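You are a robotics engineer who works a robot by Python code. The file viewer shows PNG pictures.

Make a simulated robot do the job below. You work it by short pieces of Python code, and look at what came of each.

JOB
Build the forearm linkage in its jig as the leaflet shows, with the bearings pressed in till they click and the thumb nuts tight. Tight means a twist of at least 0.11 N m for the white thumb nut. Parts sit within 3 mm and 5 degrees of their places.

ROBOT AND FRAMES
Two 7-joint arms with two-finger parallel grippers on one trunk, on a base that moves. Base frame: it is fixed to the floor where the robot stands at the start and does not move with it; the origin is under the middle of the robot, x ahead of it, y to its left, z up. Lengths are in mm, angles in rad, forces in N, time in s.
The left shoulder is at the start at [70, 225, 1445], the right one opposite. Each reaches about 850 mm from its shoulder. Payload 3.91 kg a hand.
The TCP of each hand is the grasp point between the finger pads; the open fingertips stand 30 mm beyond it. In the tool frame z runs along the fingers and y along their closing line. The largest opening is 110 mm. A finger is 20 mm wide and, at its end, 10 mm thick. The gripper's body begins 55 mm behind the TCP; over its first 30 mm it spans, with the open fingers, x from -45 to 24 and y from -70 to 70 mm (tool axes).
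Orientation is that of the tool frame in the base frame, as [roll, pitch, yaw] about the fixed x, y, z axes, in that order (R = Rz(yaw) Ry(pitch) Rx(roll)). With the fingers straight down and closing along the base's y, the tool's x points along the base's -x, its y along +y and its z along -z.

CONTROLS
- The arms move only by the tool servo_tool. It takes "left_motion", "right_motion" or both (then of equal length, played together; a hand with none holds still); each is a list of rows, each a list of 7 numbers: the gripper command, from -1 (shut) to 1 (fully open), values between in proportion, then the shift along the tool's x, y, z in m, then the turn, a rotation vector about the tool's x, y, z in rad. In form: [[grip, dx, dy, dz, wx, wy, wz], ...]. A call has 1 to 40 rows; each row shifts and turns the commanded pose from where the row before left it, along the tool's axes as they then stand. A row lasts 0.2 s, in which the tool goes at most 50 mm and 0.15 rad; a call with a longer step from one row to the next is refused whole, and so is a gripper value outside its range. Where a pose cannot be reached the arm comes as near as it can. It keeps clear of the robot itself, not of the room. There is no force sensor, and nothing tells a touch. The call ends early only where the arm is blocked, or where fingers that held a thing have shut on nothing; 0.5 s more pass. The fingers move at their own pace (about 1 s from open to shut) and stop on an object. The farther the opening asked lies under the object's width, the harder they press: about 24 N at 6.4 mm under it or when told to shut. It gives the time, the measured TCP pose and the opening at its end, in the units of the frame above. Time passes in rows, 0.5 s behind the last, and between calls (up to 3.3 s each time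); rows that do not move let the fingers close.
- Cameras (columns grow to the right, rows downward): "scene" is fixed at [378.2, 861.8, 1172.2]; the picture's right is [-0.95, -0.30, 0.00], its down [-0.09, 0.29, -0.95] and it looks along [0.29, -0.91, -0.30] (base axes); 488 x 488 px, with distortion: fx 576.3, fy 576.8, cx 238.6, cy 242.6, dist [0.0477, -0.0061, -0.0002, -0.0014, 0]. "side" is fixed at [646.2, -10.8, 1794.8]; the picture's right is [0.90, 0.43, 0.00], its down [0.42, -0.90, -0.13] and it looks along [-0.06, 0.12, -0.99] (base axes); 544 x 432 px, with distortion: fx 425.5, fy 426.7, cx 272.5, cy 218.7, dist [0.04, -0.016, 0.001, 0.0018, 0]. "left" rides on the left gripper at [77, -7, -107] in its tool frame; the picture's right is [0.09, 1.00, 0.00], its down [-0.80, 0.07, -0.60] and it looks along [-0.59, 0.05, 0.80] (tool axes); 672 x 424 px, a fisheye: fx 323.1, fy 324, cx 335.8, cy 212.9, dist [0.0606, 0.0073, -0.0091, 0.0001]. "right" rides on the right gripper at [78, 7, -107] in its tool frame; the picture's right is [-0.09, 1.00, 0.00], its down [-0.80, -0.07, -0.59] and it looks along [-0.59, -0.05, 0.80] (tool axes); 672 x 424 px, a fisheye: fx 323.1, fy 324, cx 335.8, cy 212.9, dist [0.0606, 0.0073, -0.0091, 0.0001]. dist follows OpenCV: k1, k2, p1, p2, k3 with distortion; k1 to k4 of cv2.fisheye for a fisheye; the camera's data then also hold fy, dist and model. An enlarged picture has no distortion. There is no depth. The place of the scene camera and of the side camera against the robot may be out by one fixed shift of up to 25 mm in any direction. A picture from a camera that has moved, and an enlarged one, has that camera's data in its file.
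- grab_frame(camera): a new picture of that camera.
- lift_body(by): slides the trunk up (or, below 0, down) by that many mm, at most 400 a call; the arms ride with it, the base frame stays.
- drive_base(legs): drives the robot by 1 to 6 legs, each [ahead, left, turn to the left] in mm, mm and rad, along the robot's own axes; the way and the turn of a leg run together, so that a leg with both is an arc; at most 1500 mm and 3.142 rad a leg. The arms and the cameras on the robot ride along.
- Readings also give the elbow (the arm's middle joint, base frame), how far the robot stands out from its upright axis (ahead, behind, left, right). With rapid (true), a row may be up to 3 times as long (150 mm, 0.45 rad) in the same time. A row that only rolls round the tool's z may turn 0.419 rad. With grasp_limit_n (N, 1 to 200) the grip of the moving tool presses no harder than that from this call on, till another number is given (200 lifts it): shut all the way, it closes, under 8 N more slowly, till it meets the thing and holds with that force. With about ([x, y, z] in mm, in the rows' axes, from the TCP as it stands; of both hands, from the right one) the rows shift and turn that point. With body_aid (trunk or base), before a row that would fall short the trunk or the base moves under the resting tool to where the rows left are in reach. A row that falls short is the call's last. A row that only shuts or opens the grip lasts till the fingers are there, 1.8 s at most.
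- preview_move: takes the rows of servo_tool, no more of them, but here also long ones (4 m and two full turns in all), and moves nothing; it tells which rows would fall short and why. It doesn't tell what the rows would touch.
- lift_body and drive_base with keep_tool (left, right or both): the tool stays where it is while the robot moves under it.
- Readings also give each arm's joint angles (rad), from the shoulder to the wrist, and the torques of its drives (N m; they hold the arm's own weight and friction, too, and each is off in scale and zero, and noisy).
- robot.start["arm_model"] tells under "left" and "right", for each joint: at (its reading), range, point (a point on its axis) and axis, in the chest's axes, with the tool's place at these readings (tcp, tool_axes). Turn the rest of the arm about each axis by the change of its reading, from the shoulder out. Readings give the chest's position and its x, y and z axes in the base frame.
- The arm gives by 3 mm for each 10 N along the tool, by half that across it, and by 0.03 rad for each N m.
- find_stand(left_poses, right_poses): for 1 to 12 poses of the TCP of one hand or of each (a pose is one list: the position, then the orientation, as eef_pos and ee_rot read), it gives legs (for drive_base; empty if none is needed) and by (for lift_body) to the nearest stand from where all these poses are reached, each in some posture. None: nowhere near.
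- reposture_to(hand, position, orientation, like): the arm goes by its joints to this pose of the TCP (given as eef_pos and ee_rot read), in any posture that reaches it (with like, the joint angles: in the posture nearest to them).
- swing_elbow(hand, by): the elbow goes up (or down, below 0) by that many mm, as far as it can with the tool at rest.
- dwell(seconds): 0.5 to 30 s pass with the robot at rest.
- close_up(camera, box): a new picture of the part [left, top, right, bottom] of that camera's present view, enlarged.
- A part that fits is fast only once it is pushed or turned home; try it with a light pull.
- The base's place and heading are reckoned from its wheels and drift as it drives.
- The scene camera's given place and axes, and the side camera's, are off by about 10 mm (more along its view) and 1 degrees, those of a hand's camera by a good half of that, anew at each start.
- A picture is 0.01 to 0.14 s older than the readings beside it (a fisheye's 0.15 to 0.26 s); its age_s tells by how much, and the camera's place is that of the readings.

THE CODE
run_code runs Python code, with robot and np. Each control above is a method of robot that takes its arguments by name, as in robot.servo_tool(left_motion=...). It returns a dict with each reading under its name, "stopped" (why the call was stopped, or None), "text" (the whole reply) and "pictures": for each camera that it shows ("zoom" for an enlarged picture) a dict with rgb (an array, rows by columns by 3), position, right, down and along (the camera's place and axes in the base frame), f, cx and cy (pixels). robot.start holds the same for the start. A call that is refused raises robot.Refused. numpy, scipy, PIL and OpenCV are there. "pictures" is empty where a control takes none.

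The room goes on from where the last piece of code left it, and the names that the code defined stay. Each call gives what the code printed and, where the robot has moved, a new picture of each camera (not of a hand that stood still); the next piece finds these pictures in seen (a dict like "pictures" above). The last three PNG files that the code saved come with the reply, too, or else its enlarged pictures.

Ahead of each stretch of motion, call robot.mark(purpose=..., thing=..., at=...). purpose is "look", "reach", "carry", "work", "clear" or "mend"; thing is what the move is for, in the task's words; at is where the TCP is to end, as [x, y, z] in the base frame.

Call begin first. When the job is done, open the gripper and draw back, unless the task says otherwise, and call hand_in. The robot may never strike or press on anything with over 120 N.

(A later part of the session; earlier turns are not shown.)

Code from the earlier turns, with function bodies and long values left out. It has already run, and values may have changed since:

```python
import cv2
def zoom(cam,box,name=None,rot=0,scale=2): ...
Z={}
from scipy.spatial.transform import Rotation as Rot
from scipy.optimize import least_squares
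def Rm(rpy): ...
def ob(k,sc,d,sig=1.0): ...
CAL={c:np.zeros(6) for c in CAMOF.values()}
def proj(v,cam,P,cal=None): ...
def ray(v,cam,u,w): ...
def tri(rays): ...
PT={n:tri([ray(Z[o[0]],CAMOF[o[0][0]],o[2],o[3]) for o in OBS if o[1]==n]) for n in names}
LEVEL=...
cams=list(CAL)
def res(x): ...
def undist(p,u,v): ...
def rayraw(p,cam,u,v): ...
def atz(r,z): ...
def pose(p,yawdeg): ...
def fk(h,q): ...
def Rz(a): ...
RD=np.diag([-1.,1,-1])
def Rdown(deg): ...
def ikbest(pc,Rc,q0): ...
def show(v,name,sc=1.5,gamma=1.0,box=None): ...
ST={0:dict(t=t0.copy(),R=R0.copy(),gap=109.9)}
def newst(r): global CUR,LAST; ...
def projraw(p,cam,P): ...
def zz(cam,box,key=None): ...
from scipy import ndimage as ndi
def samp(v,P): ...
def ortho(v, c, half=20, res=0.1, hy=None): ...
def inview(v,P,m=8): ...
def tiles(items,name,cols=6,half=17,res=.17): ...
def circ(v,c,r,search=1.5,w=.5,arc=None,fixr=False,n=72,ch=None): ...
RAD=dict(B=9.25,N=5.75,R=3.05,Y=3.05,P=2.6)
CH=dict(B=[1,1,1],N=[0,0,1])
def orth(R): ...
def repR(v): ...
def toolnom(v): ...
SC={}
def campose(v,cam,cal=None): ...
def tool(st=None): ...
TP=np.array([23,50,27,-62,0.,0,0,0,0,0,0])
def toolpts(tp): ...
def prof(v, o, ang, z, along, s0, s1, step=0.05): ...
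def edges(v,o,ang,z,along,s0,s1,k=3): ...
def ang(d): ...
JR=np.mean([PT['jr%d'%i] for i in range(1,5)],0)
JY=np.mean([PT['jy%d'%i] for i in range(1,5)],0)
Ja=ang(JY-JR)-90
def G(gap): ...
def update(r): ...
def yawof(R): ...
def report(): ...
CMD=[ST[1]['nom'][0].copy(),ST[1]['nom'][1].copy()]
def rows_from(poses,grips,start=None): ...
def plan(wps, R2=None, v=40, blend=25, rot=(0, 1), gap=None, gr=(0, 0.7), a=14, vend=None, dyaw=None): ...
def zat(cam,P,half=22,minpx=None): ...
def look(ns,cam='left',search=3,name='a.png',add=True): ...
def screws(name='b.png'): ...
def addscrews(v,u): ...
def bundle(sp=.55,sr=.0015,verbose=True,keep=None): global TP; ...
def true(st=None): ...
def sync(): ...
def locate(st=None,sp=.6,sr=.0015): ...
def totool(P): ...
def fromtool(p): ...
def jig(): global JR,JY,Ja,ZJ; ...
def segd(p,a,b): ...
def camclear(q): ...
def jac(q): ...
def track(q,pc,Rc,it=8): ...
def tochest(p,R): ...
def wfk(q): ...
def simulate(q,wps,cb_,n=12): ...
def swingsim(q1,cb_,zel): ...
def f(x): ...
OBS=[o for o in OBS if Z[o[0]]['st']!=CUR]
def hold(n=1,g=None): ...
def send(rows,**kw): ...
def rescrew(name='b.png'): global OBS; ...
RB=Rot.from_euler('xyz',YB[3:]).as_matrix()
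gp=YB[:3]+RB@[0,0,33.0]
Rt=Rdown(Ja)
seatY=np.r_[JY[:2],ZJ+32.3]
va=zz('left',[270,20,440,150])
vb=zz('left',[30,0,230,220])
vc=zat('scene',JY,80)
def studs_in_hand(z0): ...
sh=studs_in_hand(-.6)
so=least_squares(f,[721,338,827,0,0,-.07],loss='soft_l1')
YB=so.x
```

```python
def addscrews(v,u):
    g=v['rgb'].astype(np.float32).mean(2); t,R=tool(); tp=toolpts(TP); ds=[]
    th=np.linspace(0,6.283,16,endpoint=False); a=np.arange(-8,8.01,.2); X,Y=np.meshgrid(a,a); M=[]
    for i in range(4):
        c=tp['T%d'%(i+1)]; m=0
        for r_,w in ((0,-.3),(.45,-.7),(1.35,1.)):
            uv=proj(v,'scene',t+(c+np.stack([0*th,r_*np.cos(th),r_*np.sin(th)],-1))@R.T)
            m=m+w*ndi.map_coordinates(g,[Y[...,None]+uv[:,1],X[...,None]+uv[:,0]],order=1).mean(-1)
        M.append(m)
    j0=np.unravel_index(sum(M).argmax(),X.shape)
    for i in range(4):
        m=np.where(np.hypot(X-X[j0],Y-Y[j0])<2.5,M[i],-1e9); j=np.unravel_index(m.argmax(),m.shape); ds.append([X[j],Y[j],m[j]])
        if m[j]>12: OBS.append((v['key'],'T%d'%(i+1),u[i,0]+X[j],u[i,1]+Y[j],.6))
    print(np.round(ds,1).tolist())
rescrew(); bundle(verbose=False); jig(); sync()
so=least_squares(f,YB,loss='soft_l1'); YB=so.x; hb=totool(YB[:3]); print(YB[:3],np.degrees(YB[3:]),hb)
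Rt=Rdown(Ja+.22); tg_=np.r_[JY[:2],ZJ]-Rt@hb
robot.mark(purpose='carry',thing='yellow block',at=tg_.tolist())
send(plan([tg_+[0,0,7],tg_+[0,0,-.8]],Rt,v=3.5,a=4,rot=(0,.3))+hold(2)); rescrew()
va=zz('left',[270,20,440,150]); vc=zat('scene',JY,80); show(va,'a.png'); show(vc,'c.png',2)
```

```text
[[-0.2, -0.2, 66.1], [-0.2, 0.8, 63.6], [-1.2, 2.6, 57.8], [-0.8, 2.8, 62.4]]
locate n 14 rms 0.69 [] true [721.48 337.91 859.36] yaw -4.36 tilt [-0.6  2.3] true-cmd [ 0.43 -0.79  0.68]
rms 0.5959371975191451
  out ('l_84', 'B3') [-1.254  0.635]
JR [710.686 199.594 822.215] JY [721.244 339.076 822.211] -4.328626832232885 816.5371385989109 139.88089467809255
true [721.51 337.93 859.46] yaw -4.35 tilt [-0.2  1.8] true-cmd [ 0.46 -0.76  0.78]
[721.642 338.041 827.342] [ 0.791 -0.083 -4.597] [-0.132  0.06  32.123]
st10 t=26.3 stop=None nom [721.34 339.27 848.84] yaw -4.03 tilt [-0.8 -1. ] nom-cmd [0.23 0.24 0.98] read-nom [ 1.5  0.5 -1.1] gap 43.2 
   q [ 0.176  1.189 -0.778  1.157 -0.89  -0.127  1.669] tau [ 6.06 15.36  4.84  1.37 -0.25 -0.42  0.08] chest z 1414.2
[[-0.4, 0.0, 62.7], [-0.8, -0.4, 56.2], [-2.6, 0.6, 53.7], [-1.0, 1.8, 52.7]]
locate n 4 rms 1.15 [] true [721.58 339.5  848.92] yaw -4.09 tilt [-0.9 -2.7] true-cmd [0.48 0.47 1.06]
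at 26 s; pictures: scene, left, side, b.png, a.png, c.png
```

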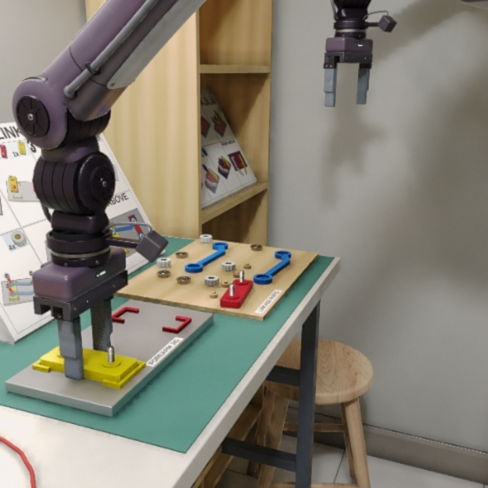

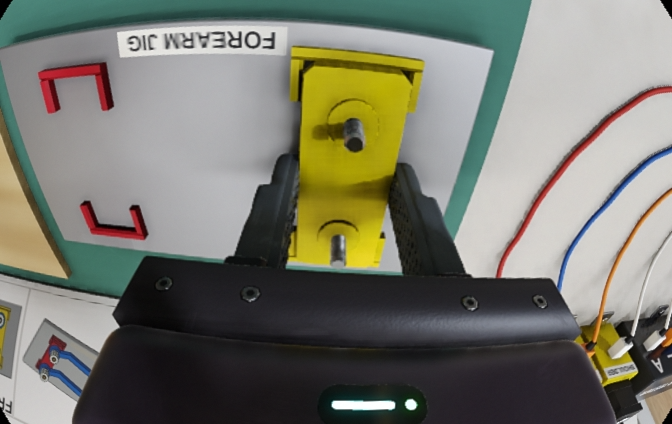

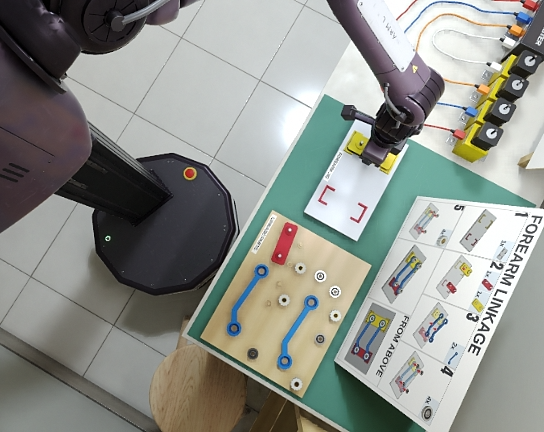

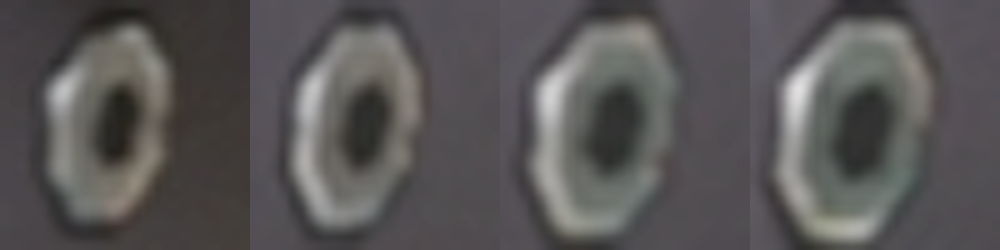

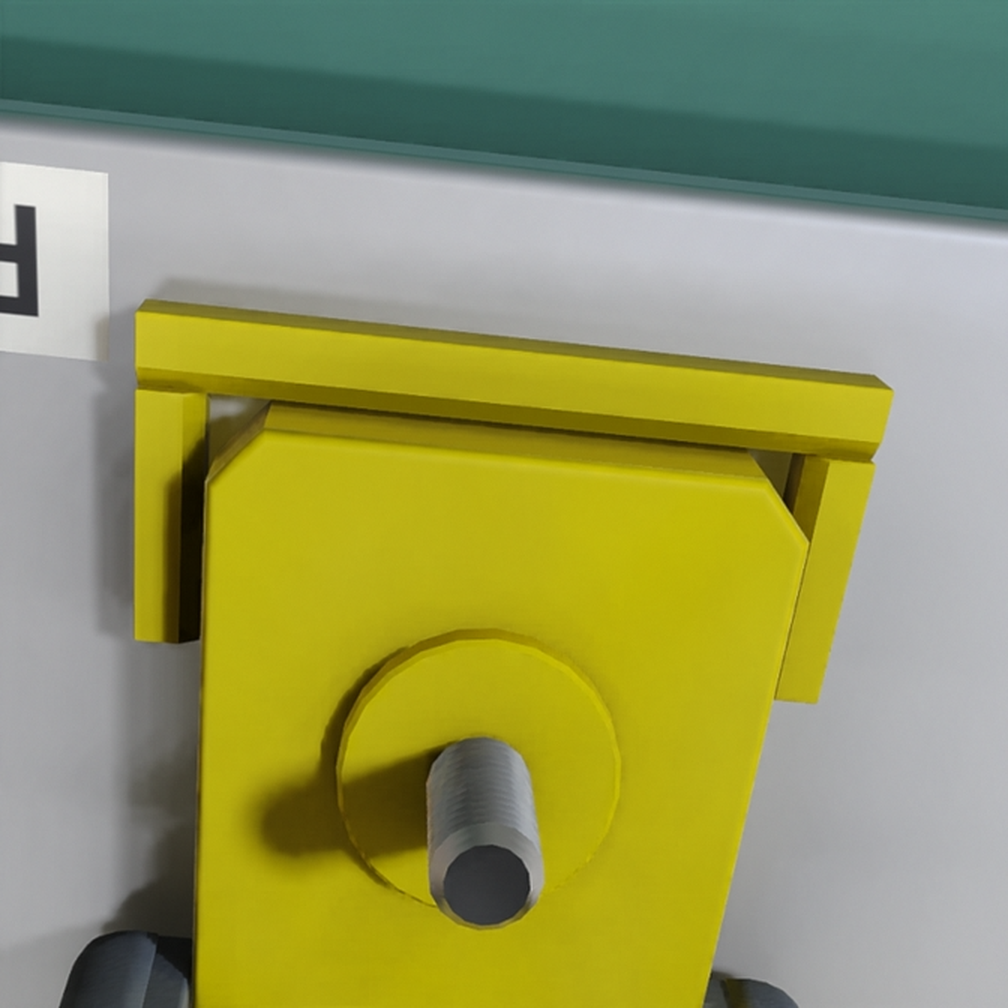

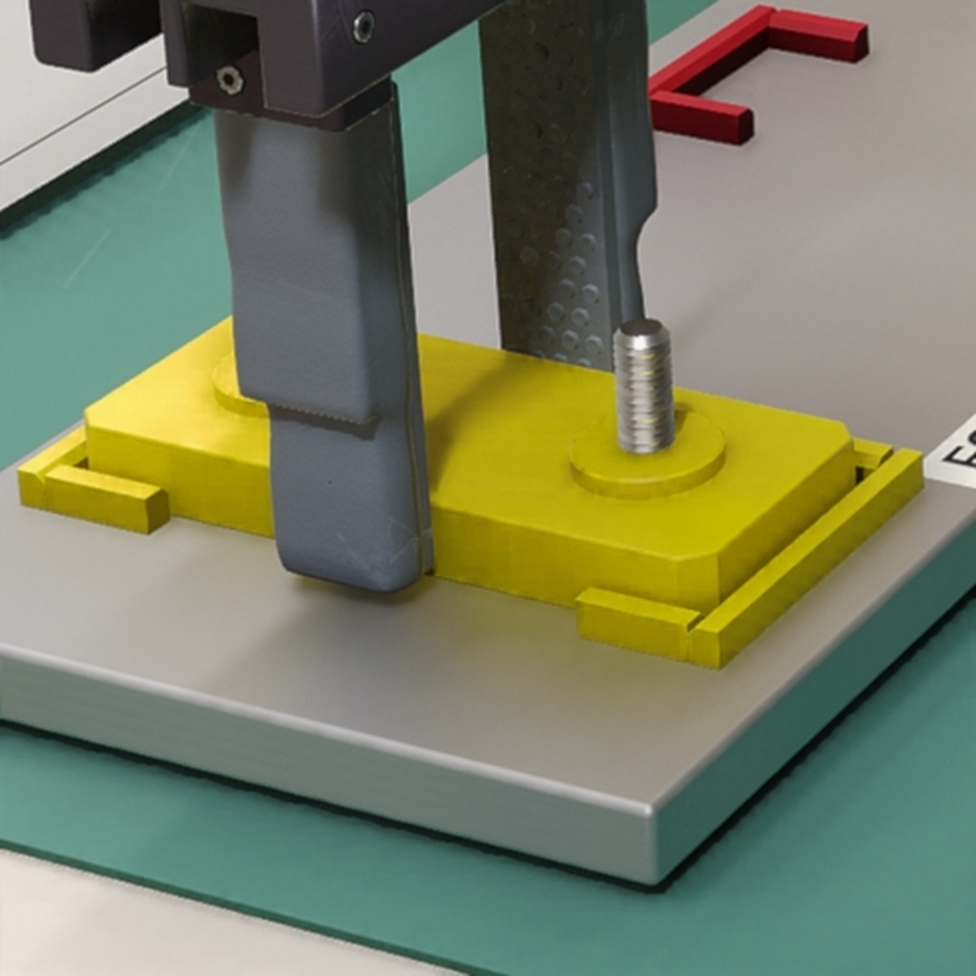

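```python
OBS=[o for o in OBS if Z[o[0]]['st']!=CUR]
Rc=(PT['Rs1']+PT['Rs2'])/2; Ra=ang(PT['Rs1']-PT['Rs2']); ZB=PT['Rs1'][2]-33; RR=Rdown(Ra-180); gp=np.r_[Rc[:2],ZB+33]+RR@[-8,0,0]; print(Rc,Ra,gp,ZB)
robot.mark(purpose='clear',thing='yellow block',at=(CMD[0]+[0,0,40]).tolist())
send(hold(1,G(54)),quiet=True)
robot.mark(purpose='reach',thing='red block',at=gp.tolist())
rows=plan([CMD[0]+[0,0,46],np.r_[gp[:2],890],gp+[0,0,17]],RR,blend=22,rot=(.1,.88),gap=41,gr=(.3,1)); print(len(rows))
send(rows+hold(2));
look(['Rs1','Rs2','B1','B2','N2','B4']); locate()
```

```text
[628.099  60.442 843.534] 93.44411191871698 [628.579  52.456 843.524] 810.5244349061348
16
st12 t=32.0 stop=None nom [629.49  53.3  856.9 ] yaw -86.55 tilt [-0.3  3.9] nom-cmd [ 0.91  0.84 -3.63] read-nom [0.6 0.2 1.3] gap 41.3 
   q [ 0.435  0.859 -1.049  1.59  -1.079 -0.646  0.871] tau [9.95 5.12 5.07 5.8  0.01 0.13 0.08] chest z 1414.2
Rs1 l_109 [1.   0.97] 2.93 0.013
Rs2 l_110 [0.94 2.19] 2.92 0.018
B1 l_111 [-0.53  1.83] 9.09 0.011
B2 l_112 [-1.3   2.12] 9.08 0.013
N2 l_113 [-2.12 -1.65] 5.81 0.148
B4 l_114 [ 2.62 -0.21] 9.35 0.106
locate n 6 rms 26.69 [('B1', array([-4. ,  0.4])), ('N2', array([ 82.3, -40.9])), ('B4', array([-8.1,  0. ]))] true [628.26  53.06 859.84] yaw -86.77 tilt [ 0.8 16. ] true-cmd [-0.32  0.6  -0.69]
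at 32 s; pictures: scene, left, side, a.png
```

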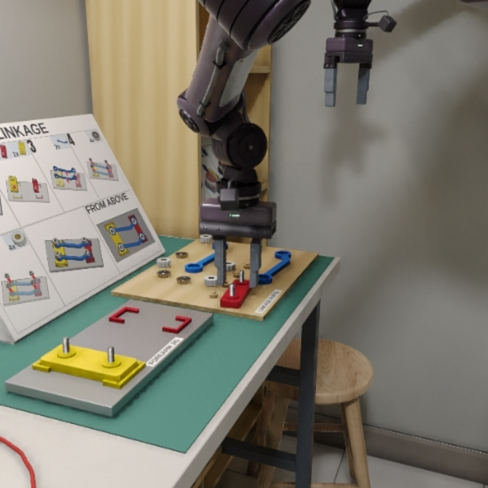

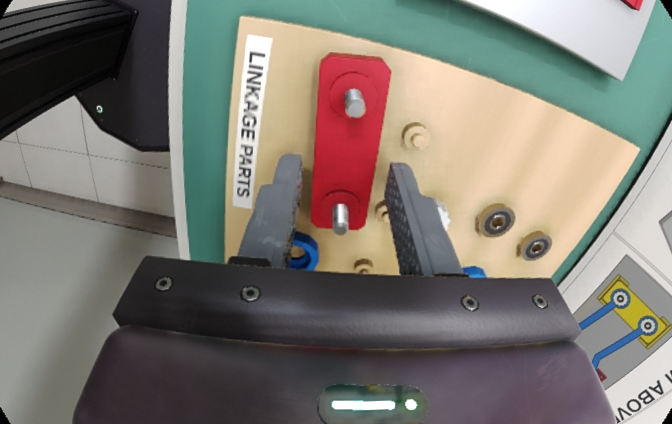

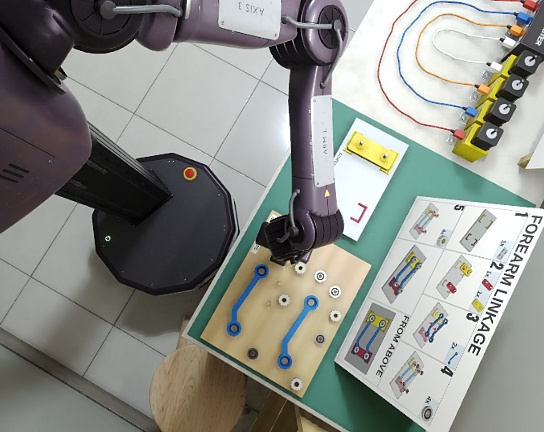

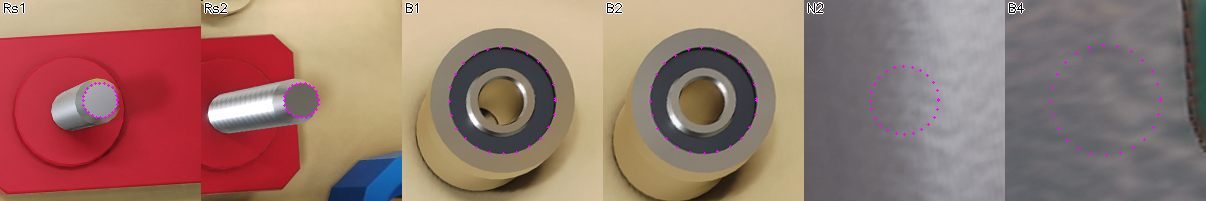

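```python
OBS=[o for o in OBS if o[0] not in('l_113','l_114')]
def look(ns,cam='left',search=3.5,name='a.png',add=True,emax=.05):
    items=[];out={};msg=[]
    for n in ns:
        try: v=zat(cam,PT[n])
        except Exception as ex: msg.append(n+' n/a'); continue
        c,rr,e=circ(v,PT[n],RAD[n[0]],search,ch=CH.get(n[0]),w=.4); u=proj(v,cam,c); ok=e<emax and abs(rr-RAD[n[0]])<.25
        msg.append(f"{n} {(c-PT[n])[:2].round(2)} r{rr:.2f} e{e:.3f}"+('' if ok else ' BAD')); items.append((v,c,rr,n))
        if not ok: continue
        out[n]=(v,c,u); d=np.linalg.norm(c-campose(v,cam)[0])
        if add: OBS.append((v['key'],n,u[0],u[1],max(.35,.05*v['f']/d)))
    print('; '.join(msg))
    if name: tiles(items,name)
    return out
locate(); look(['P1'],search=1); rescrew(); bundle(); locate(); jig()
```

```text
locate n 4 rms 0.49 [] true [628.39  52.96 859.34] yaw -86.58 tilt [-0.6  3.4] true-cmd [-0.19  0.5  -1.18]
P1 [0.1  0.02] r2.60 e0.008
[[-4.0, 3.6, 78.3], [-4.4, 3.0, 78.9], [-4.2, 2.6, 83.1], [-4.4, 2.4, 75.9]]
locate n 9 rms 2.39 [('Rs2', array([-3.6,  0.1])), ('T1', array([ 4.2, -2.3])), ('T2', array([ 4.8, -1. ])), ('T3', array([4.2, 0.3])), ('T4', array([4.5, 0.9]))] true [628.58  52.97 858.99] yaw -86.49 tilt [-1.9 -5.2] true-cmd [-0.    0.51 -1.53]
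side [-9.119 -1.691  7.467] [-5.747 -3.686  1.325]
scene [-0.132 19.433  0.268] [12.897  7.325 -6.139]
left [-4.08 -1.57 -1.94] [-4.887  0.244 -0.855]
TP [ 23.877  45.7    25.116 -64.097   0.679  -0.6    -0.132  -0.112] [0.406 0.052 0.726]
st 2 [ 0.846 -0.171 -1.409] [0.158 0.927 0.621] reading-nom [ 1.016  0.738 -1.238]
st 3 [ 1.244 -0.094 -0.153] [-0.676  0.893 -0.818] reading-nom [ 1.47  -0.891  0.619]
st 4 [ 0.433  0.424 -0.485] [-2.767 -0.771 -1.424] reading-nom [ 1.615  0.289 -1.329]
st 5 [ 0.936 -1.854  0.131] [-1.069 -1.779  1.23 ] reading-nom [ 1.067 -0.61  -0.365]
st 7 [1.653 0.867 0.48 ] [ 3.943 -1.011 -0.036] reading-nom [2.271 0.522 0.611]
st 8 [-0.615  0.868 -0.966] [-0.349  1.346 -0.544] reading-nom [ 0.364  0.691 -1.854]
st 9 [-0.26  -0.516 -1.418] [ 0.006  3.619 -1.856] reading-nom [ 0.631  0.966 -1.15 ]
st 12 [-0.074  0.026  1.86 ] [-9.171  1.423  0.9  ] reading-nom [0.607 0.201 1.302]
rms 0.6585717436620756
  out ('l_84', 'B3') [-1.306  0.644]
locate n 9 rms 1.39 [] true [629.32  52.71 858.87] yaw -86.54 tilt [-2.  -5.2] true-cmd [ 0.74  0.26 -1.66]
JR [711.251 199.14  822.079] JY [721.721 338.532 822.076] -4.2954173537974185 816.374478176722 139.78505310144362
at 32 s; pictures: a.png, b.png
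```

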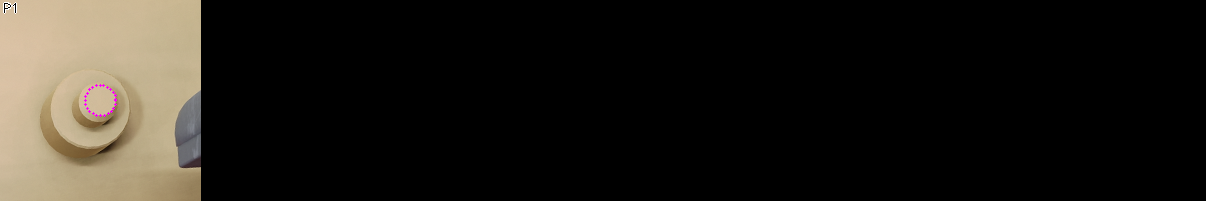

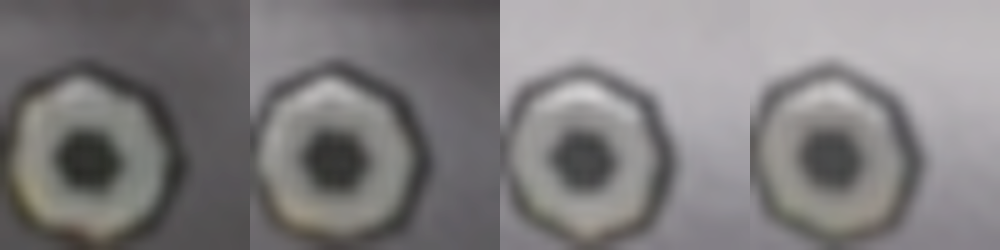

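```python
def gray(v): return v['rgb'].astype(np.float32).mean(2)
for k in ('c_88','c_98'): print(k,Z[k]['cx'],Z['c_62']['cx'],cv2.phaseCorrelate(gray(Z['c_62'])[20:140,340:480],gray(Z[k])[20:140,340:480],cv2.createHanningWindow((140,120),cv2.CV_32F)))
look(['B1','B2','B3','N3','N4'],cam='scene',search=2,name=None); look(['B1','B2','B3','N3','N4','B4','N2'],cam='side',search=1,name=None)
print([ (s,(Rot.from_matrix(ST[s]['R']@ST[s]['nom'][1].T).as_rotvec()*1000).round(1).tolist()) for s in ST])
# same mark through different boxes
for box in ([310,60,400,150],[300,40,480,220],[200,0,420,200]):
    v=zz('left',box); print(v['f'],circ(v,PT['Rs1'],3.0,1)[0]-PT['Rs1'])
for box in ([450,175,540,265],[400,120,600,300]):
    v=zz('left',box); print(v['f'],circ(v,PT['B1'],9.25,1,ch=[1,1,1])[0]-PT['B1'])
```

```text
c_88 728.0 728.0 ((0.08123202226136073, -0.013397833288649963), 0.9477549408321028)
c_98 728.0 728.0 ((0.022582995173351605, 0.019084801563955978), 0.950616098774804)
B1 [-0.01 -0.03] r9.21 e0.021; B2 [-0.04 -0.03] r9.20 e0.026; B3 [-0.16  0.21] r9.22 e0.027; N3 [-0.17  0.19] r5.62 e0.042; N4 [-0.21  0.25] r5.57 e0.053 BAD
B1 [ 0.12 -0.09] r9.15 e0.035; B2 [ 0.04 -0.12] r9.13 e0.041; B3 [ 0.05 -0.02] r9.20 e0.023; N3 [ 0.1  -0.08] r5.83 e0.033; N4 [-0.02 -0.16] r5.69 e0.030; B4 [ 0.11 -0.33] r9.21 e0.023; N2 [ 0.06 -0.16] r5.78 e0.025
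[(0, [-0.7, -0.1, 0.5]), (1, [1.5, 0.2, -0.0]), (2, [-0.4, -2.6, 0.8]), (3, [-2.3, 0.3, -0.3]), (4, [2.3, -3.0, 0.3]), (5, [1.8, -2.3, -0.4]), (6, [-1.4, -0.5, -0.6]), (7, [0.7, -2.0, -0.6]), (8, [1.8, -1.3, -0.7]), (9, [0.2, -2.0, -4.0]), (10, [-0.8, -2.7, -2.3]), (11, [0.6, -2.5, -1.5]), (12, [-4.0, 1.3, 2.0])]
2151.8 [ 0.051 -0.005  0.   ]
1051.8 [0.011 0.022 0.   ]
831.9 [0.016 0.037 0.   ]
1920.9 [-0.065  0.011  0.   ]
806.5 [-0.112  0.056  0.   ]
at 32 s; pictures: 198_zoom.png, 199_zoom.png, 200_zoom.png
```

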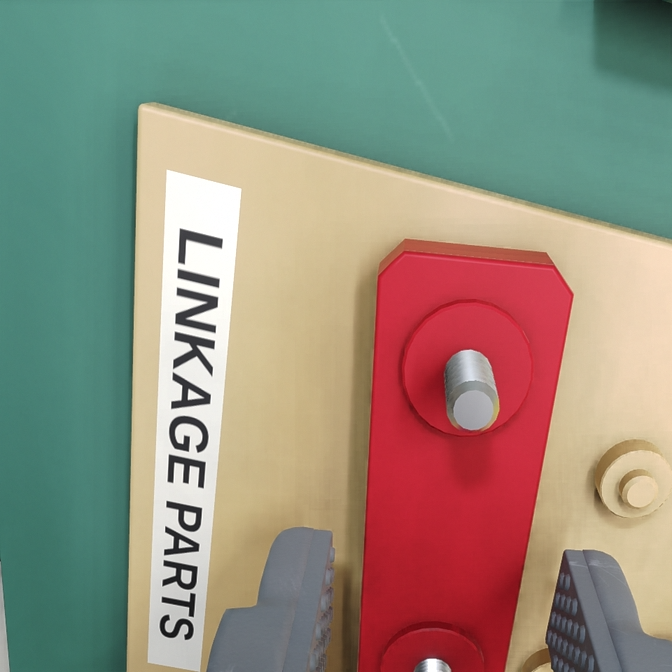

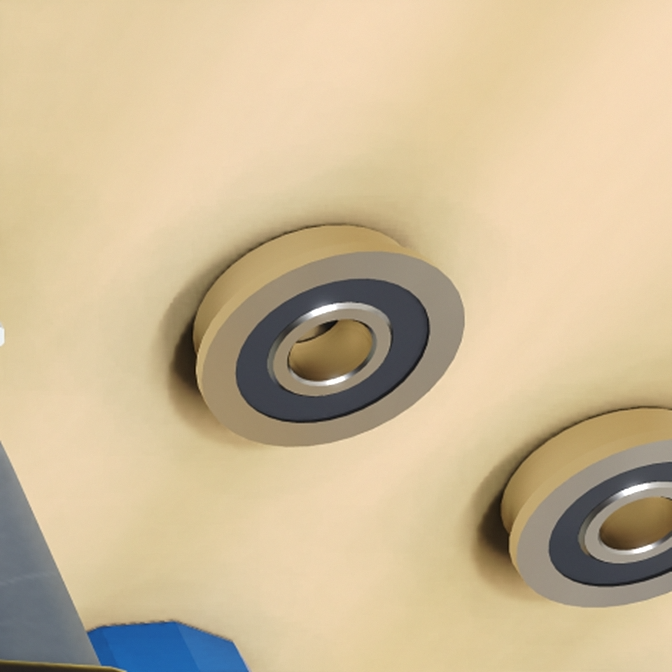

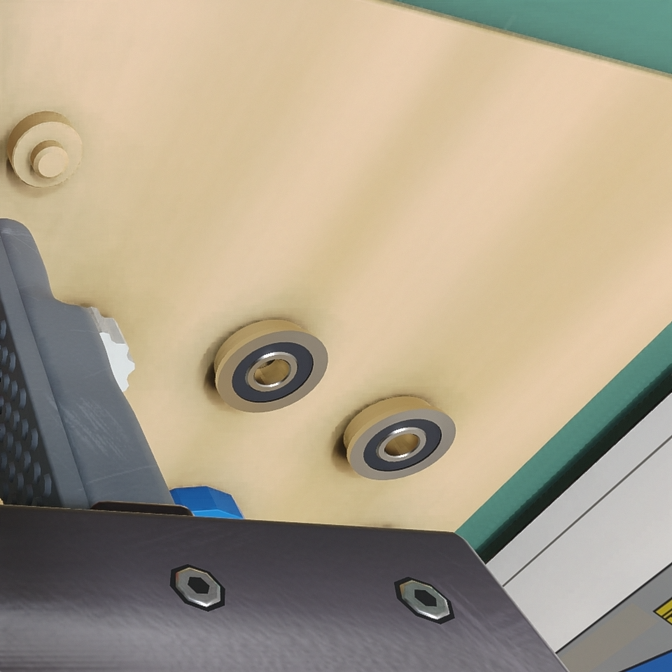

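```python
FS={c:0. for c in cams}
def proj(v,cam,P,cal=None):
    t,R=campose(v,cam,cal); q=(np.asarray(P,float)-t)@R; f_=v['f']*(1+FS[cam])
    return np.stack([f_*q[...,0]/q[...,2]+v['cx'],f_*q[...,1]/q[...,2]+v['cy']],-1)
def ray(v,cam,u,w):
    t,R=campose(v,cam); f_=v['f']*(1+FS[cam]); d=R@np.array([(u-v['cx'])/f_,(w-v['cy'])/f_,1]); return t,d/np.linalg.norm(d)
def stprior(s): return np.r_[(ST[s]['t']-ST[s]['nom'][0])/2,Rot.from_matrix(ST[s]['R']@ST[s]['nom'][1].T).as_rotvec()/2]
FIXD=[('Rs1','Rs2',62.),('Ys1','Ys2',62.)]
def bundle(sp=.7,sr=.0013,verbose=True,keep=None,sf=.003):
    global TP
    oo=[o for o in OBS if (o[1] in PT or o[1][0] in 'TF') and (keep is None or keep(o))]
    nm=sorted({o[1] for o in oo if o[1] in PT}); sts=sorted({Z[o[0]]['st'] for o in oo if Z[o[0]]['cam']=='left' or o[1][0] in 'TF'})
    a=28+11; b=a+6*len(sts)
    def setx(x):
        global TP
        for i,c in enumerate(cams): CAL[c]=x[6*i:6*i+6]; FS[c]=x[24+i]
        TP=x[28:a]
        for i,s in enumerate(sts): SC[s]=x[a+6*i:a+6*i+6]
        for i,n in enumerate(nm): PT[n]=x[b+3*i:b+3*i+3]
    grp={}
    for o in oo:
        v=Z[o[0]]; grp.setdefault((v['cam'],v['st']),[]).append(o)
    GD={g:(Z[L[0][0]],np.array([[(o[2]-Z[o[0]]['cx'])/Z[o[0]]['f'],(o[3]-Z[o[0]]['cy'])/Z[o[0]]['f']] for o in L]),np.array([Z[o[0]]['f']/o[4] for o in L])[:,None]) for g,L in grp.items()}
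    PR={s:stprior(s) for s in sts}
    x0=np.concatenate([CAL[c] for c in cams]+[[FS[c] for c in cams],TP]+[SC.get(s,np.zeros(6)) for s in sts]+[PT[n] for n in nm])
    def res(x):
        setx(x); tp=toolpts(TP); r=[]
        for g,L in grp.items():
            v,uv,w=GD[g]
            if any(o[1] in tp for o in L): t,R=tool(v['st'])
            P=np.array([t+R@tp[o[1]] if o[1] in tp else PT[o[1]] for o in L]); ct,cR=campose(v,v['cam']); q=(P-ct)@cR
            r.append(((q[:,:2]/q[:,2:]*(1+FS[v['cam']])-uv)*w).ravel())
        for c in cams:
            s1,s2=(18,.015) if c in('side','scene') else (3.5,.007)
            r+=[CAL[c][:3]/s1,CAL[c][3:]/s2,[FS[c]/sf]]
        for s in sts: r.append((SC[s]-PR[s])/(np.array([5,5,.8,.002,.002,.01]) if s==0 else np.r_[[sp]*3,[sr]*3]))
        r+=[TP[4:5]/.5,TP[5:8]/.7,TP[8:]/.001]
        for g in LEVEL:
            z=np.array([PT[n][2] for n in g]); r.append((z-z.mean())/.03)
        for p,q,d in FIXD: r.append([(np.linalg.norm(PT[p]-PT[q])-d)/.02])
        r.append((x[b:]-x0[b:])/50)
        return np.concatenate(r)
    so=least_squares(res,x0,x_scale='jac',loss='soft_l1',f_scale=2.,max_nfev=30); setx(so.x.copy())
    L=[o for k in grp for o in grp[k]]; rr=so.fun[:2*len(L)].reshape(-1,2)
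    if verbose:
        for c in cams: print(c,CAL[c][:3],CAL[c][3:]*1000,'f %.4f'%FS[c])
        print('TP',TP[:8],TP[8:]*1000)
        for s in sts[-12:]: d=SC[s]-PR[s]; print('st',s,d[:3].round(2),(d[3:]*1000).round(1))
    print('rms',np.sqrt((rr**2).mean()),'cost',so.cost,so.nfev)
    for o,e in zip(L,rr):
        if np.abs(e).max()>3: print('  out',o[:2],e*o[4])
bundle(); jig(); locate()
```

```text
side [-10.078  -1.77    7.338] [-5.706 -2.718  1.014] f 0.0004
scene [ 0.31  19.422  0.119] [12.863  6.918 -6.057] f -0.0003
left [-4.036 -1.605 -2.167] [-4.519  0.332 -0.943] f 0.0009
right [-1.013  1.02   0.381] [-2.734 -6.973 -2.623] f 0.0011
TP [ 23.9    45.712  25.12  -64.21    0.746  -0.512  -0.084  -0.069] [0.396 0.065 0.471]
st 0 [-0.94 -1.67 -0.06] [-0.2  0.4 -8.3]
st 1 [0.24 0.51 0.47] [ 2.4 -1.7  0.4]
st 2 [ 0.37 -0.48 -0.8 ] [0.3 1.7 0.2]
st 3 [ 0.57  0.42 -0.5 ] [ 0.4  0.3 -0.6]
st 4 [-0.36  0.34  0.18] [-3.9  0.  -1.6]
st 5 [ 0.43 -1.49  0.32] [-1.9 -1.3  1.3]
st 7 [0.54 0.71 0.18] [ 3.5 -0.7  0.2]
st 8 [-0.76  0.59 -0.04] [-1.2  1.1 -0.2]
st 9 [-0.55 -0.96 -0.86] [-0.1  3.3 -0.3]
st 12 [-0.5  -0.1   1.19] [-7.3  0.4  0.1]
rms 0.6590051767807642 cost 151.262033151816 6
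  out ('l_84', 'B3') [-1.121  0.607]
JR [711.159 199.26  822.067] JY [721.631 338.645 822.065] -4.296598452530347 816.3637812996107 139.7773373241604
locate n 9 rms 1.38 [] true [629.24  52.78 858.8 ] yaw -86.51 tilt [-1.6 -5.5] true-cmd [ 0.66  0.32 -1.73]
at 32 s; pictures: none, as the robot has not moved
```

```python
SAVE12=[o for o in OBS if Z[o[0]]['st']==12 and o[1][0]=='T']; OBS=[o for o in OBS if o not in SAVE12]
def locate(st=None,sp=.75,sr=.0014):
    st=CUR if st is None else st; tp=toolpts(TP); pr=stprior(st)
    L=[o for o in OBS if Z[o[0]]['st']==st and ((Z[o[0]]['cam']=='left' and o[1] in PT) or (Z[o[0]]['cam']!='left' and o[1] in tp))]
    def res(x):
        SC[st]=x; t,R=tool(st)
        r=[(proj(Z[o[0]],Z[o[0]]['cam'],t+R@tp[o[1]] if o[1] in tp else PT[o[1]])-o[2:4])/o[4] for o in L]
        return np.concatenate(r+[(x-pr)/np.r_[[sp]*3,[sr]*3]])
    so=least_squares(res,SC.get(st,pr),x_scale=[1,1,1,.003,.003,.003]); so=least_squares(res,so.x,x_scale=[1,1,1,.003,.003,.003],loss='soft_l1',f_scale=2.); SC[st]=so.x.copy()
    rr=so.fun[:2*len(L)].reshape(-1,2); t,R=true(st)
    print('locate n',len(L),'rms %.2f'%(np.sqrt((rr**2).mean()) if len(L) else 0),[(o[1],e.round(1)) for o,e in zip(L,rr) if np.abs(e).max()>3],'true',t.round(2),'yaw %.2f'%yawof(R),'tilt',(R[:2,2]*1000).round(1),'true-cmd',(t-CMD[0]).round(2))
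bundle(verbose=False,sf=.0005); sync()
Rc=(PT['Rs1']+PT['Rs2'])/2; Ra=ang(PT['Rs1']-PT['Rs2']); ZB=PT['Rs1'][2]-33; RR=Rdown(Ra-180); gp=np.r_[Rc[:2],ZB+32.7]+RR@[-8,0,0]; print(gp)
robot.mark(purpose='reach',thing='red block',at=gp.tolist())
send(plan([gp],RR,v=8,a=7,rot=(0,.5))+hold(1)+hold(1,-1)+hold(2));
look(['B1','B2','P1']); locate(); o=look(['Rs1','Rs2'],add=False); HR=np.array([totool(o[n][1]) for n in ['Rs1','Rs2']]); print(HR,HR.mean(0)); rescrew()
```

```text
rms 0.5941760224297953 cost 123.88563341874594 9
  out ('l_84', 'B3') [-1.095  0.591]
true [628.99  52.57 859.09] yaw -86.53 tilt [-0.5  1.4] true-cmd [ 0.41  0.11 -1.44]
[629.175  52.095 843.107]
st13 t=35.0 stop=None nom [629.66  53.43 843.25] yaw -86.58 tilt [-2.   4.3] nom-cmd [0.49 1.33 0.15] read-nom [-0.6 -0.8 -0.5] gap 31.1 
   q [ 0.428  0.834 -1.065  1.543 -1.035 -0.644  0.829] tau [10.42  4.17  5.1   5.43  0.03  0.07  0.04] chest z 1414.3
B1 [-0.23  0.42] r9.19 e0.014; B2 [-0.54  0.48] r9.18 e0.014; P1 [0.23 0.26] r2.60 e0.011
locate n 3 rms 0.11 [] true [629.13  52.69 843.92] yaw -86.52 tilt [-2.  2.] true-cmd [-0.05  0.59  0.81]
Rs1 [-0.05 -0.08] r2.99 e0.013; Rs2 [ 0.05 -0.16] r2.99 e0.015
[[ 38.33   -0.054   0.594]
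 [-23.757   0.057   0.458]] [7.287 0.002 0.526]
[[0.0, -0.4, 74.0], [0.0, -1.0, 75.6], [-0.4, -0.8, 81.4], [-0.4, -0.8, 78.9]]
locate n 7 rms 0.34 [] true [629.08  52.76 844.11] yaw -86.53 tilt [-2.8  2.2] true-cmd [-0.1   0.67  1.  ]
at 35 s; pictures: scene, left, side, a.png, b.png
```

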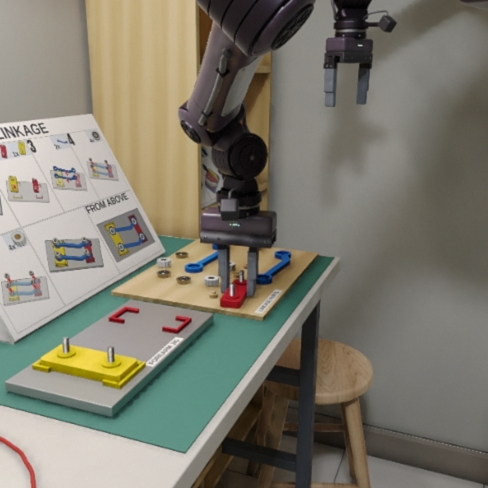

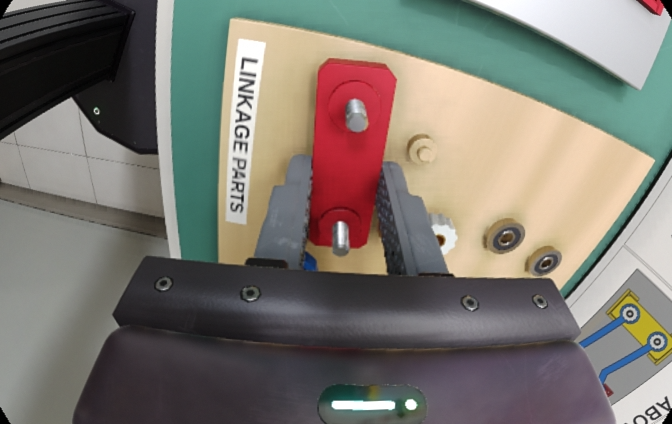

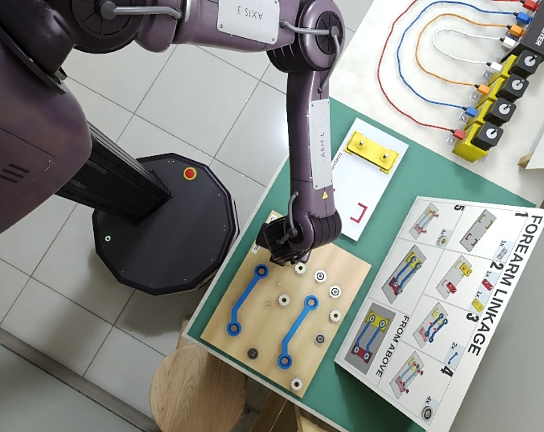

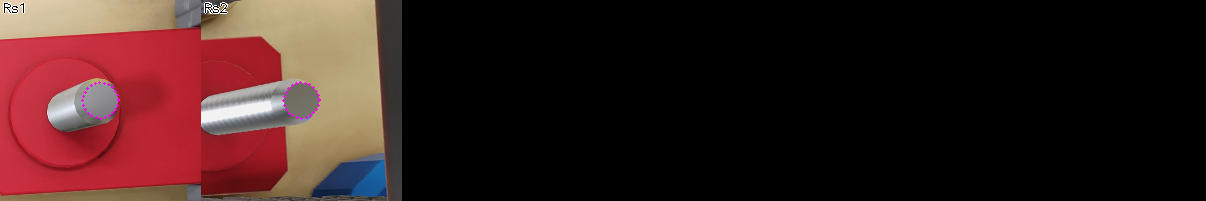

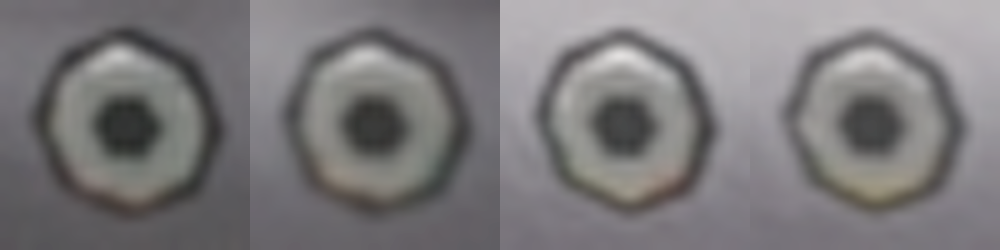

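```python
sync(); jig(); Rt=Rdown(Ja); hb=HR.mean(0)+[0,0,33]; tg_=np.r_[JR[:2],ZJ]-Rt@hb
robot.mark(purpose='carry',thing='red block',at=tg_.tolist())
rows=plan([CMD[0]+[0,0,28],tg_+[0,0,23],tg_+[0,0,10]],Rt,v=24,a=9,vend=6,blend=18,rot=(.1,.93)); print(len(rows))
send(rows+hold(3)); rescrew(None)
va=zz('left',[280,20,430,150]); vb=zz('left',[490,30,660,270]); vc=zat('scene',JR,70); show(va,'a.png'); show(vb,'b.png'); show(vc,'c.png',2); print(va['key'],vb['key'],vc['key'])
look(['B1','B2','N1','B3'],name=None); locate()
```

```text
true [629.08  52.76 844.11] yaw -86.53 tilt [-2.8  2.2] true-cmd [-0.1   0.67  1.  ]
JR [711.32  199.289 822.101] JY [721.889 338.809 822.1  ] -4.331902560554383 816.4116935796662 139.9190206033185
15
st14 t=38.7 stop=None nom [718.24 198.83 860.06] yaw -4.21 tilt [ 2. -1.] nom-cmd [-0.34  0.09  0.12] read-nom [ 1.6  0.4 -1.2] gap 31.1 
   q [ 0.26   1.018 -0.716  1.353 -1.047 -0.436  1.873] tau [ 9.5  10.27  6.38  4.98 -0.09  0.02  0.05] chest z 1414.5
Traceback (most recent call last):
  File "code48", line 4, in <module>
    send(rows+hold(3)); rescrew(None)
                        ~~~~~~~^^^^^^
  File "code38", line 10, in rescrew
    OBS=[o for o in OBS if not(Z[o[0]]['st']==CUR and o[1][0]=='T' and Z[o[0]]['cam']=='scene')]; addscrews(*screws(name)); locate()
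                                                                                                             ~~~~~~^^^^^^
  File "code22", line 8, in screws
    show(np.hstack(T),name,1,.7); return v,u
    ~~~~^^^^^^^^^^^^^^^^^^^^^^^^
  File "code13", line 10, in show
    Image.fromarray(a).resize((int(a.shape[1]*sc),int(a.shape[0]*sc)),Image.LANCZOS).save(name)
    ~~~~~~~~~~~~~~~~~~~~~~~~~~~~~~~~~~~~~~~~~~~~~~~~~~~~~~~~~~~~~~~~~~~~~~~~~~~~~~~~~~~~~^^^^^^
ValueError: unknown file extension:
at 39 s; pictures: scene, left, side, 214_zoom.png
```

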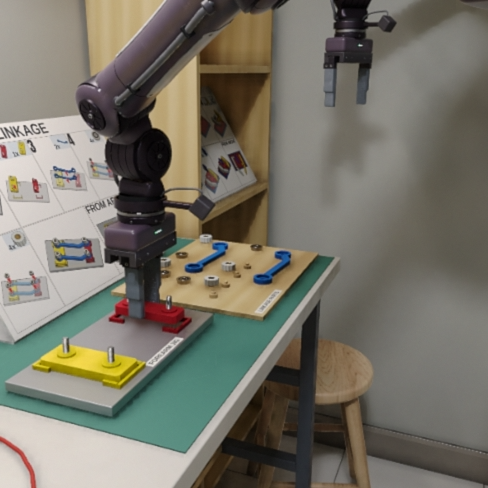

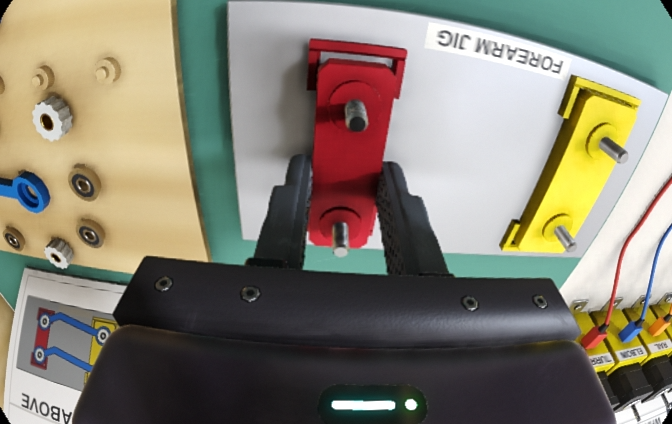

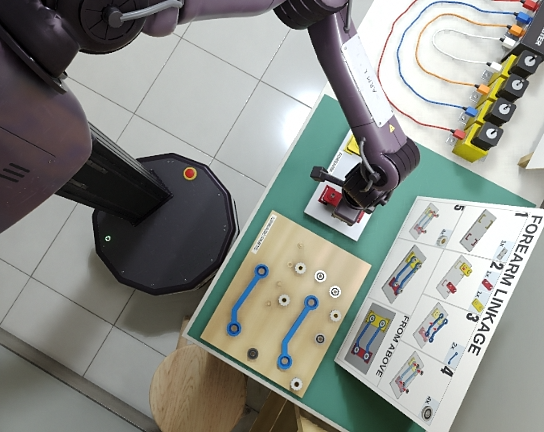

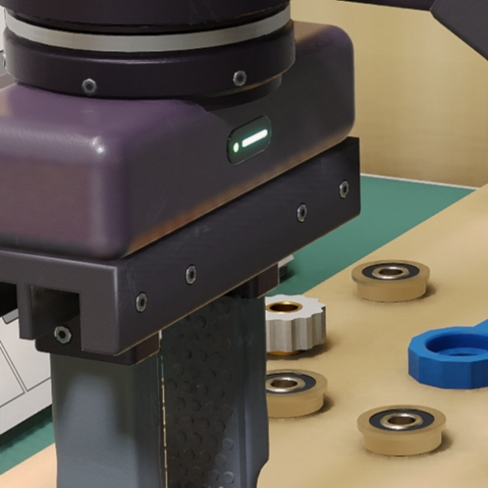

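```python
def screws(name=None):
    t,R=tool(); tp=toolpts(TP); P=np.array([t+R@tp['T%d'%i] for i in range(1,5)]); v=zat('scene',P,10); return v,proj(v,'scene',P)
ex=Rz(np.radians(Ja))[:,0]
PT['Yn']=np.r_[JY[:2],ZJ+33]-31*ex; PT['Yf']=np.r_[JY[:2],ZJ+33]+31*ex; RAD['Y']=RAD['R']=3.0
look(['B1','B2','N1','B3','P1'],name=None); locate(); rescrew()
look(['Yn','Yf'],search=1.2,name=None); look(['Yn','Yf'],cam='side',search=1.2,name=None); look(['Yn','Yf'],cam='scene',search=1.2,name='b.png')
va=zz('left',[280,20,430,150]); vc=zat('scene',JR,70); show(va,'a.png'); show(vc,'c.png',2); print(va['key'],vc['key'])
for h in HR:
    P=fromtool(h); v=zat('left',P); c,rr,e=circ(v,P,3.0,2.5,w=.35); print(c,totool(c),rr,e)
```

```text
B1 [-0.67  0.34] r9.22 e0.018; B2 [-0.85  0.47] r9.20 e0.016; N1 [-0.64  0.23] r5.67 e0.023; B3 [-0.79  0.69] r9.21 e0.021; P1 [-0.8   1.26] r2.93 e0.079 BAD
locate n 4 rms 0.38 [] true [719.6  198.44 860.21] yaw -4.26 tilt [ 3.4 -1.4] true-cmd [ 1.01 -0.29  0.27]
[[-0.8, 1.6, 51.8], [-0.6, 0.6, 52.7], [-0.6, 1.8, 55.9], [-0.2, 0.4, 53.8]]
locate n 8 rms 0.76 [] true [719.69 198.36 859.97] yaw -4.26 tilt [ 2.9 -2.2] true-cmd [ 1.1  -0.38  0.03]
Yn [ 0.41 -0.11] r2.98 e0.022; Yf [ 0.16 -0.23] r2.98 e0.023
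Yn [-0.3  -0.57] r2.92 e0.111 BAD; Yf [-1.04  0.65] r3.01 e0.120 BAD
Yn [0.33 0.18] r2.95 e0.039; Yf [0.36 0.21] r3.01 e0.040
l_153 c_154
[681.489 201.171 859.263] [38.303 -0.032  0.594] 2.976300803311836 0.014104713023889194
[743.369 196.657 859.586] [-23.741   0.063   0.458] 2.9944914523592865 0.015134403362460094
at 39 s; pictures: b.png, a.png, c.png
```

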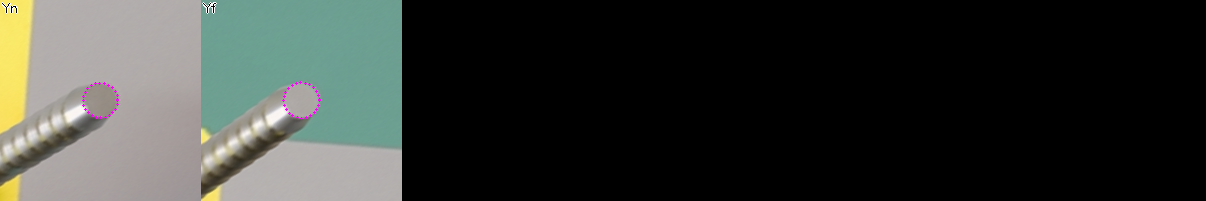

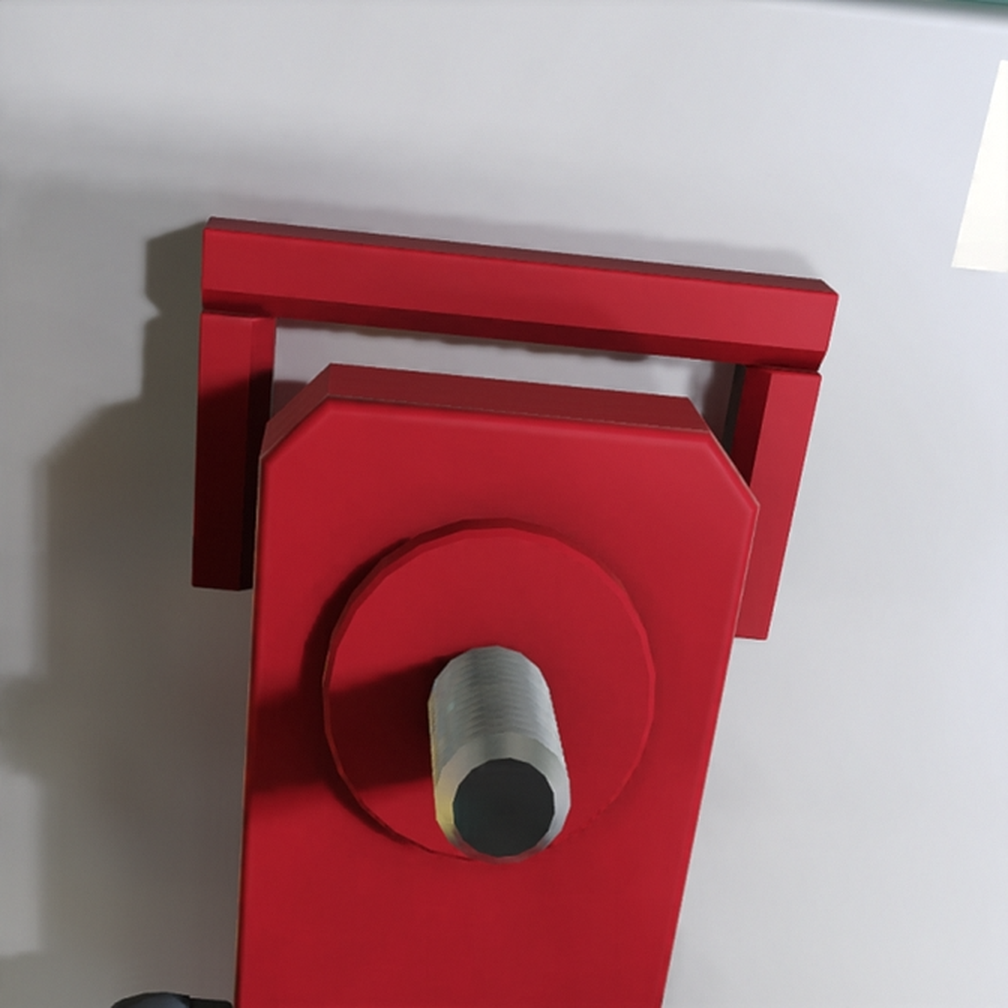

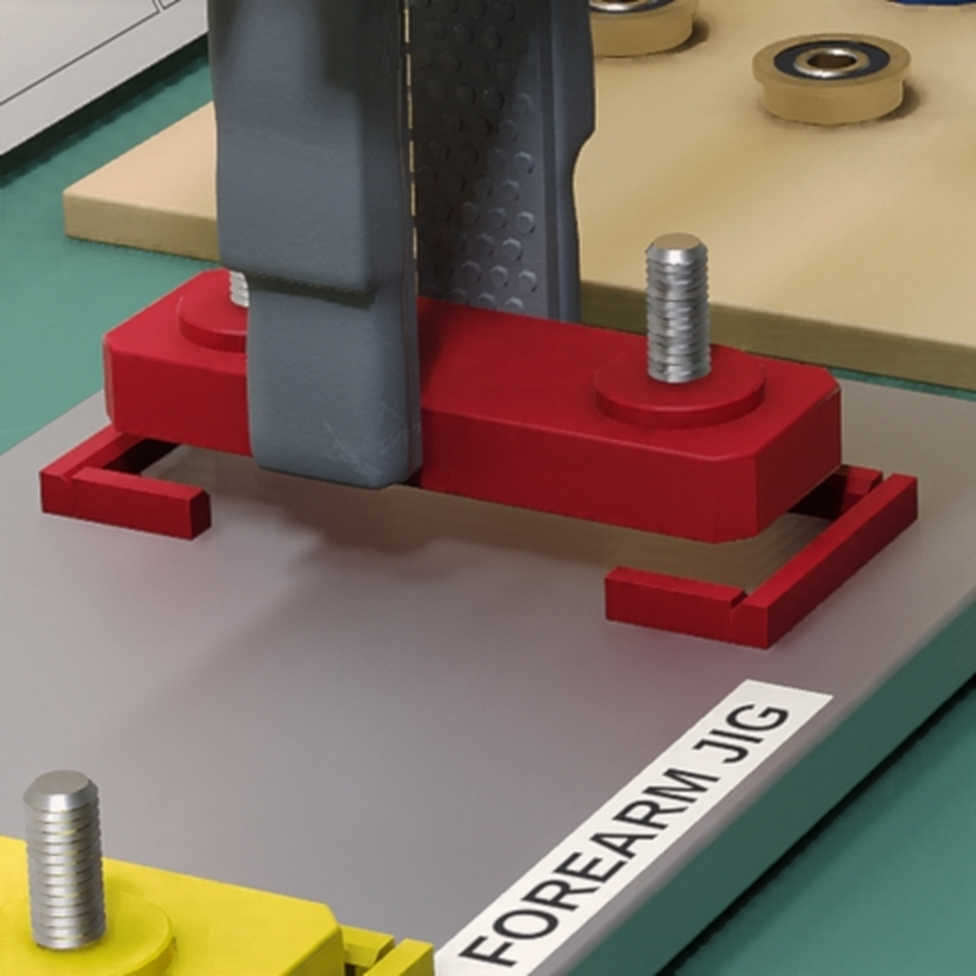

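```python
ob('l_153',1.5,dict(jr2=(204,229),jr1=(839,294),jl1=(999,60),jl2=(951,267)),1.5); ob('c_154',2,dict(jr1=(767,609),jr2=(917,477),jr3=(39,472),jl1=(834,696),jl2=(748,680)),1.)
LEVEL.append(['Yn','Yf']); bundle(verbose=False,sf=.0005); jig(); sync()
Rt=Rdown(Ja-.1); tg_=np.r_[JR[:2],ZJ]-Rt@hb
robot.mark(purpose='carry',thing='red block',at=tg_.tolist())
send(plan([tg_+[0,0,7],tg_+[0,0,-1]],Rt,v=3.5,a=4,rot=(0,.3))+hold(2)); look(['B1','B2','N1','Yn','Yf'],name=None); locate(); rescrew()
vc=zat('scene',JR,70); show(vc,'c.png',2)
items=[]
for k,n in [('s4','L1a'),('s4','L1b'),('s5','L2a'),('s5','L2b'),('s6','L2b'),('l_17','L2a'),('l_18','L2b'),('l1','L1a'),('c3','L1a'),('c3','L1b'),('c2','L2a'),('c2','L2b')]:
    c,rr,e=circ(Z[k],np.r_[PT[n][:2],ZB+9],11.6,1,w=.5,ch=[1,1,1]); print(k,n,c,round(rr,2),round(e,3)); items.append((Z[k],c,rr,k+n))
tiles(items,'a.png',half=19,res=.16)
```

```text
rms 0.597422911348241 cost 134.7814522721681 14
  out ('l_84', 'B3') [-1.151  0.636]
JR [711.253 199.164 821.958] JY [721.871 338.677 821.957] -4.352082520549615 816.2518351942349 139.91576833657462
true [719.56 198.27 859.89] yaw -4.25 tilt [ 3.1 -1.7] true-cmd [ 0.98 -0.47 -0.05]
st15 t=40.2 stop=None nom [717.26 200.28 850.05] yaw -4.30 tilt [-0.7  0.7] nom-cmd [-1.26  1.68  1.27] read-nom [ 1.3 -1.8 -0.8] gap 31.1 
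   q [ 0.262  0.997 -0.724  1.316 -1.028 -0.433  1.845] tau [ 8.06 10.31  5.17  4.74 -0.18  0.07  0.15] chest z 1414.6
B1 [-0.55  1.14] r9.22 e0.016; B2 [-0.61  1.14] r9.21 e0.019; N1 [-0.56  1.18] r5.68 e0.021; Yn [-0.32  2.51] r3.02 e0.017; Yf [-2.5  -2.45] r3.01 e0.112 BAD
locate n 4 rms 0.84 [] true [718.59 198.77 849.52] yaw -4.35 tilt [-1.7 -2.6] true-cmd [0.07 0.18 0.74]
[[0.2, -0.2, 52.7], [0.2, 0.2, 51.3], [0.4, 0.2, 56.0], [0.8, -0.6, 55.3]]
locate n 8 rms 0.75 [] true [718.58 198.69 849.53] yaw -4.34 tilt [-1.4 -2.2] true-cmd [0.06 0.09 0.76]
s4 L1a [607.545 -18.719 819.407] 11.42 0.057
s4 L1b [ 605.795 -158.506  819.407] 11.37 0.043
s5 L2a [738.355 -33.826 819.407] 11.49 0.049
s5 L2b [ 737.345 -173.615  819.407] 11.36 0.056
s6 L2b [ 737.385 -173.681  819.407] 11.34 0.058
l_17 L2a [738.175 -33.845 819.407] 11.39 0.089
l_18 L2b [ 737.247 -173.324  819.407] 11.11 0.04
l1 L1a [607.266 -18.069 819.407] 11.21 0.067
c3 L1a [607.545 -17.61  819.407] 11.33 0.097
c3 L1b [ 605.729 -157.626  819.407] 11.44 0.101
c2 L2a [738.132 -32.599 819.407] 11.34 0.103
c2 L2b [ 737.177 -172.487  819.407] 11.29 0.102
at 40 s; pictures: scene, left, side, c.png, a.png
```

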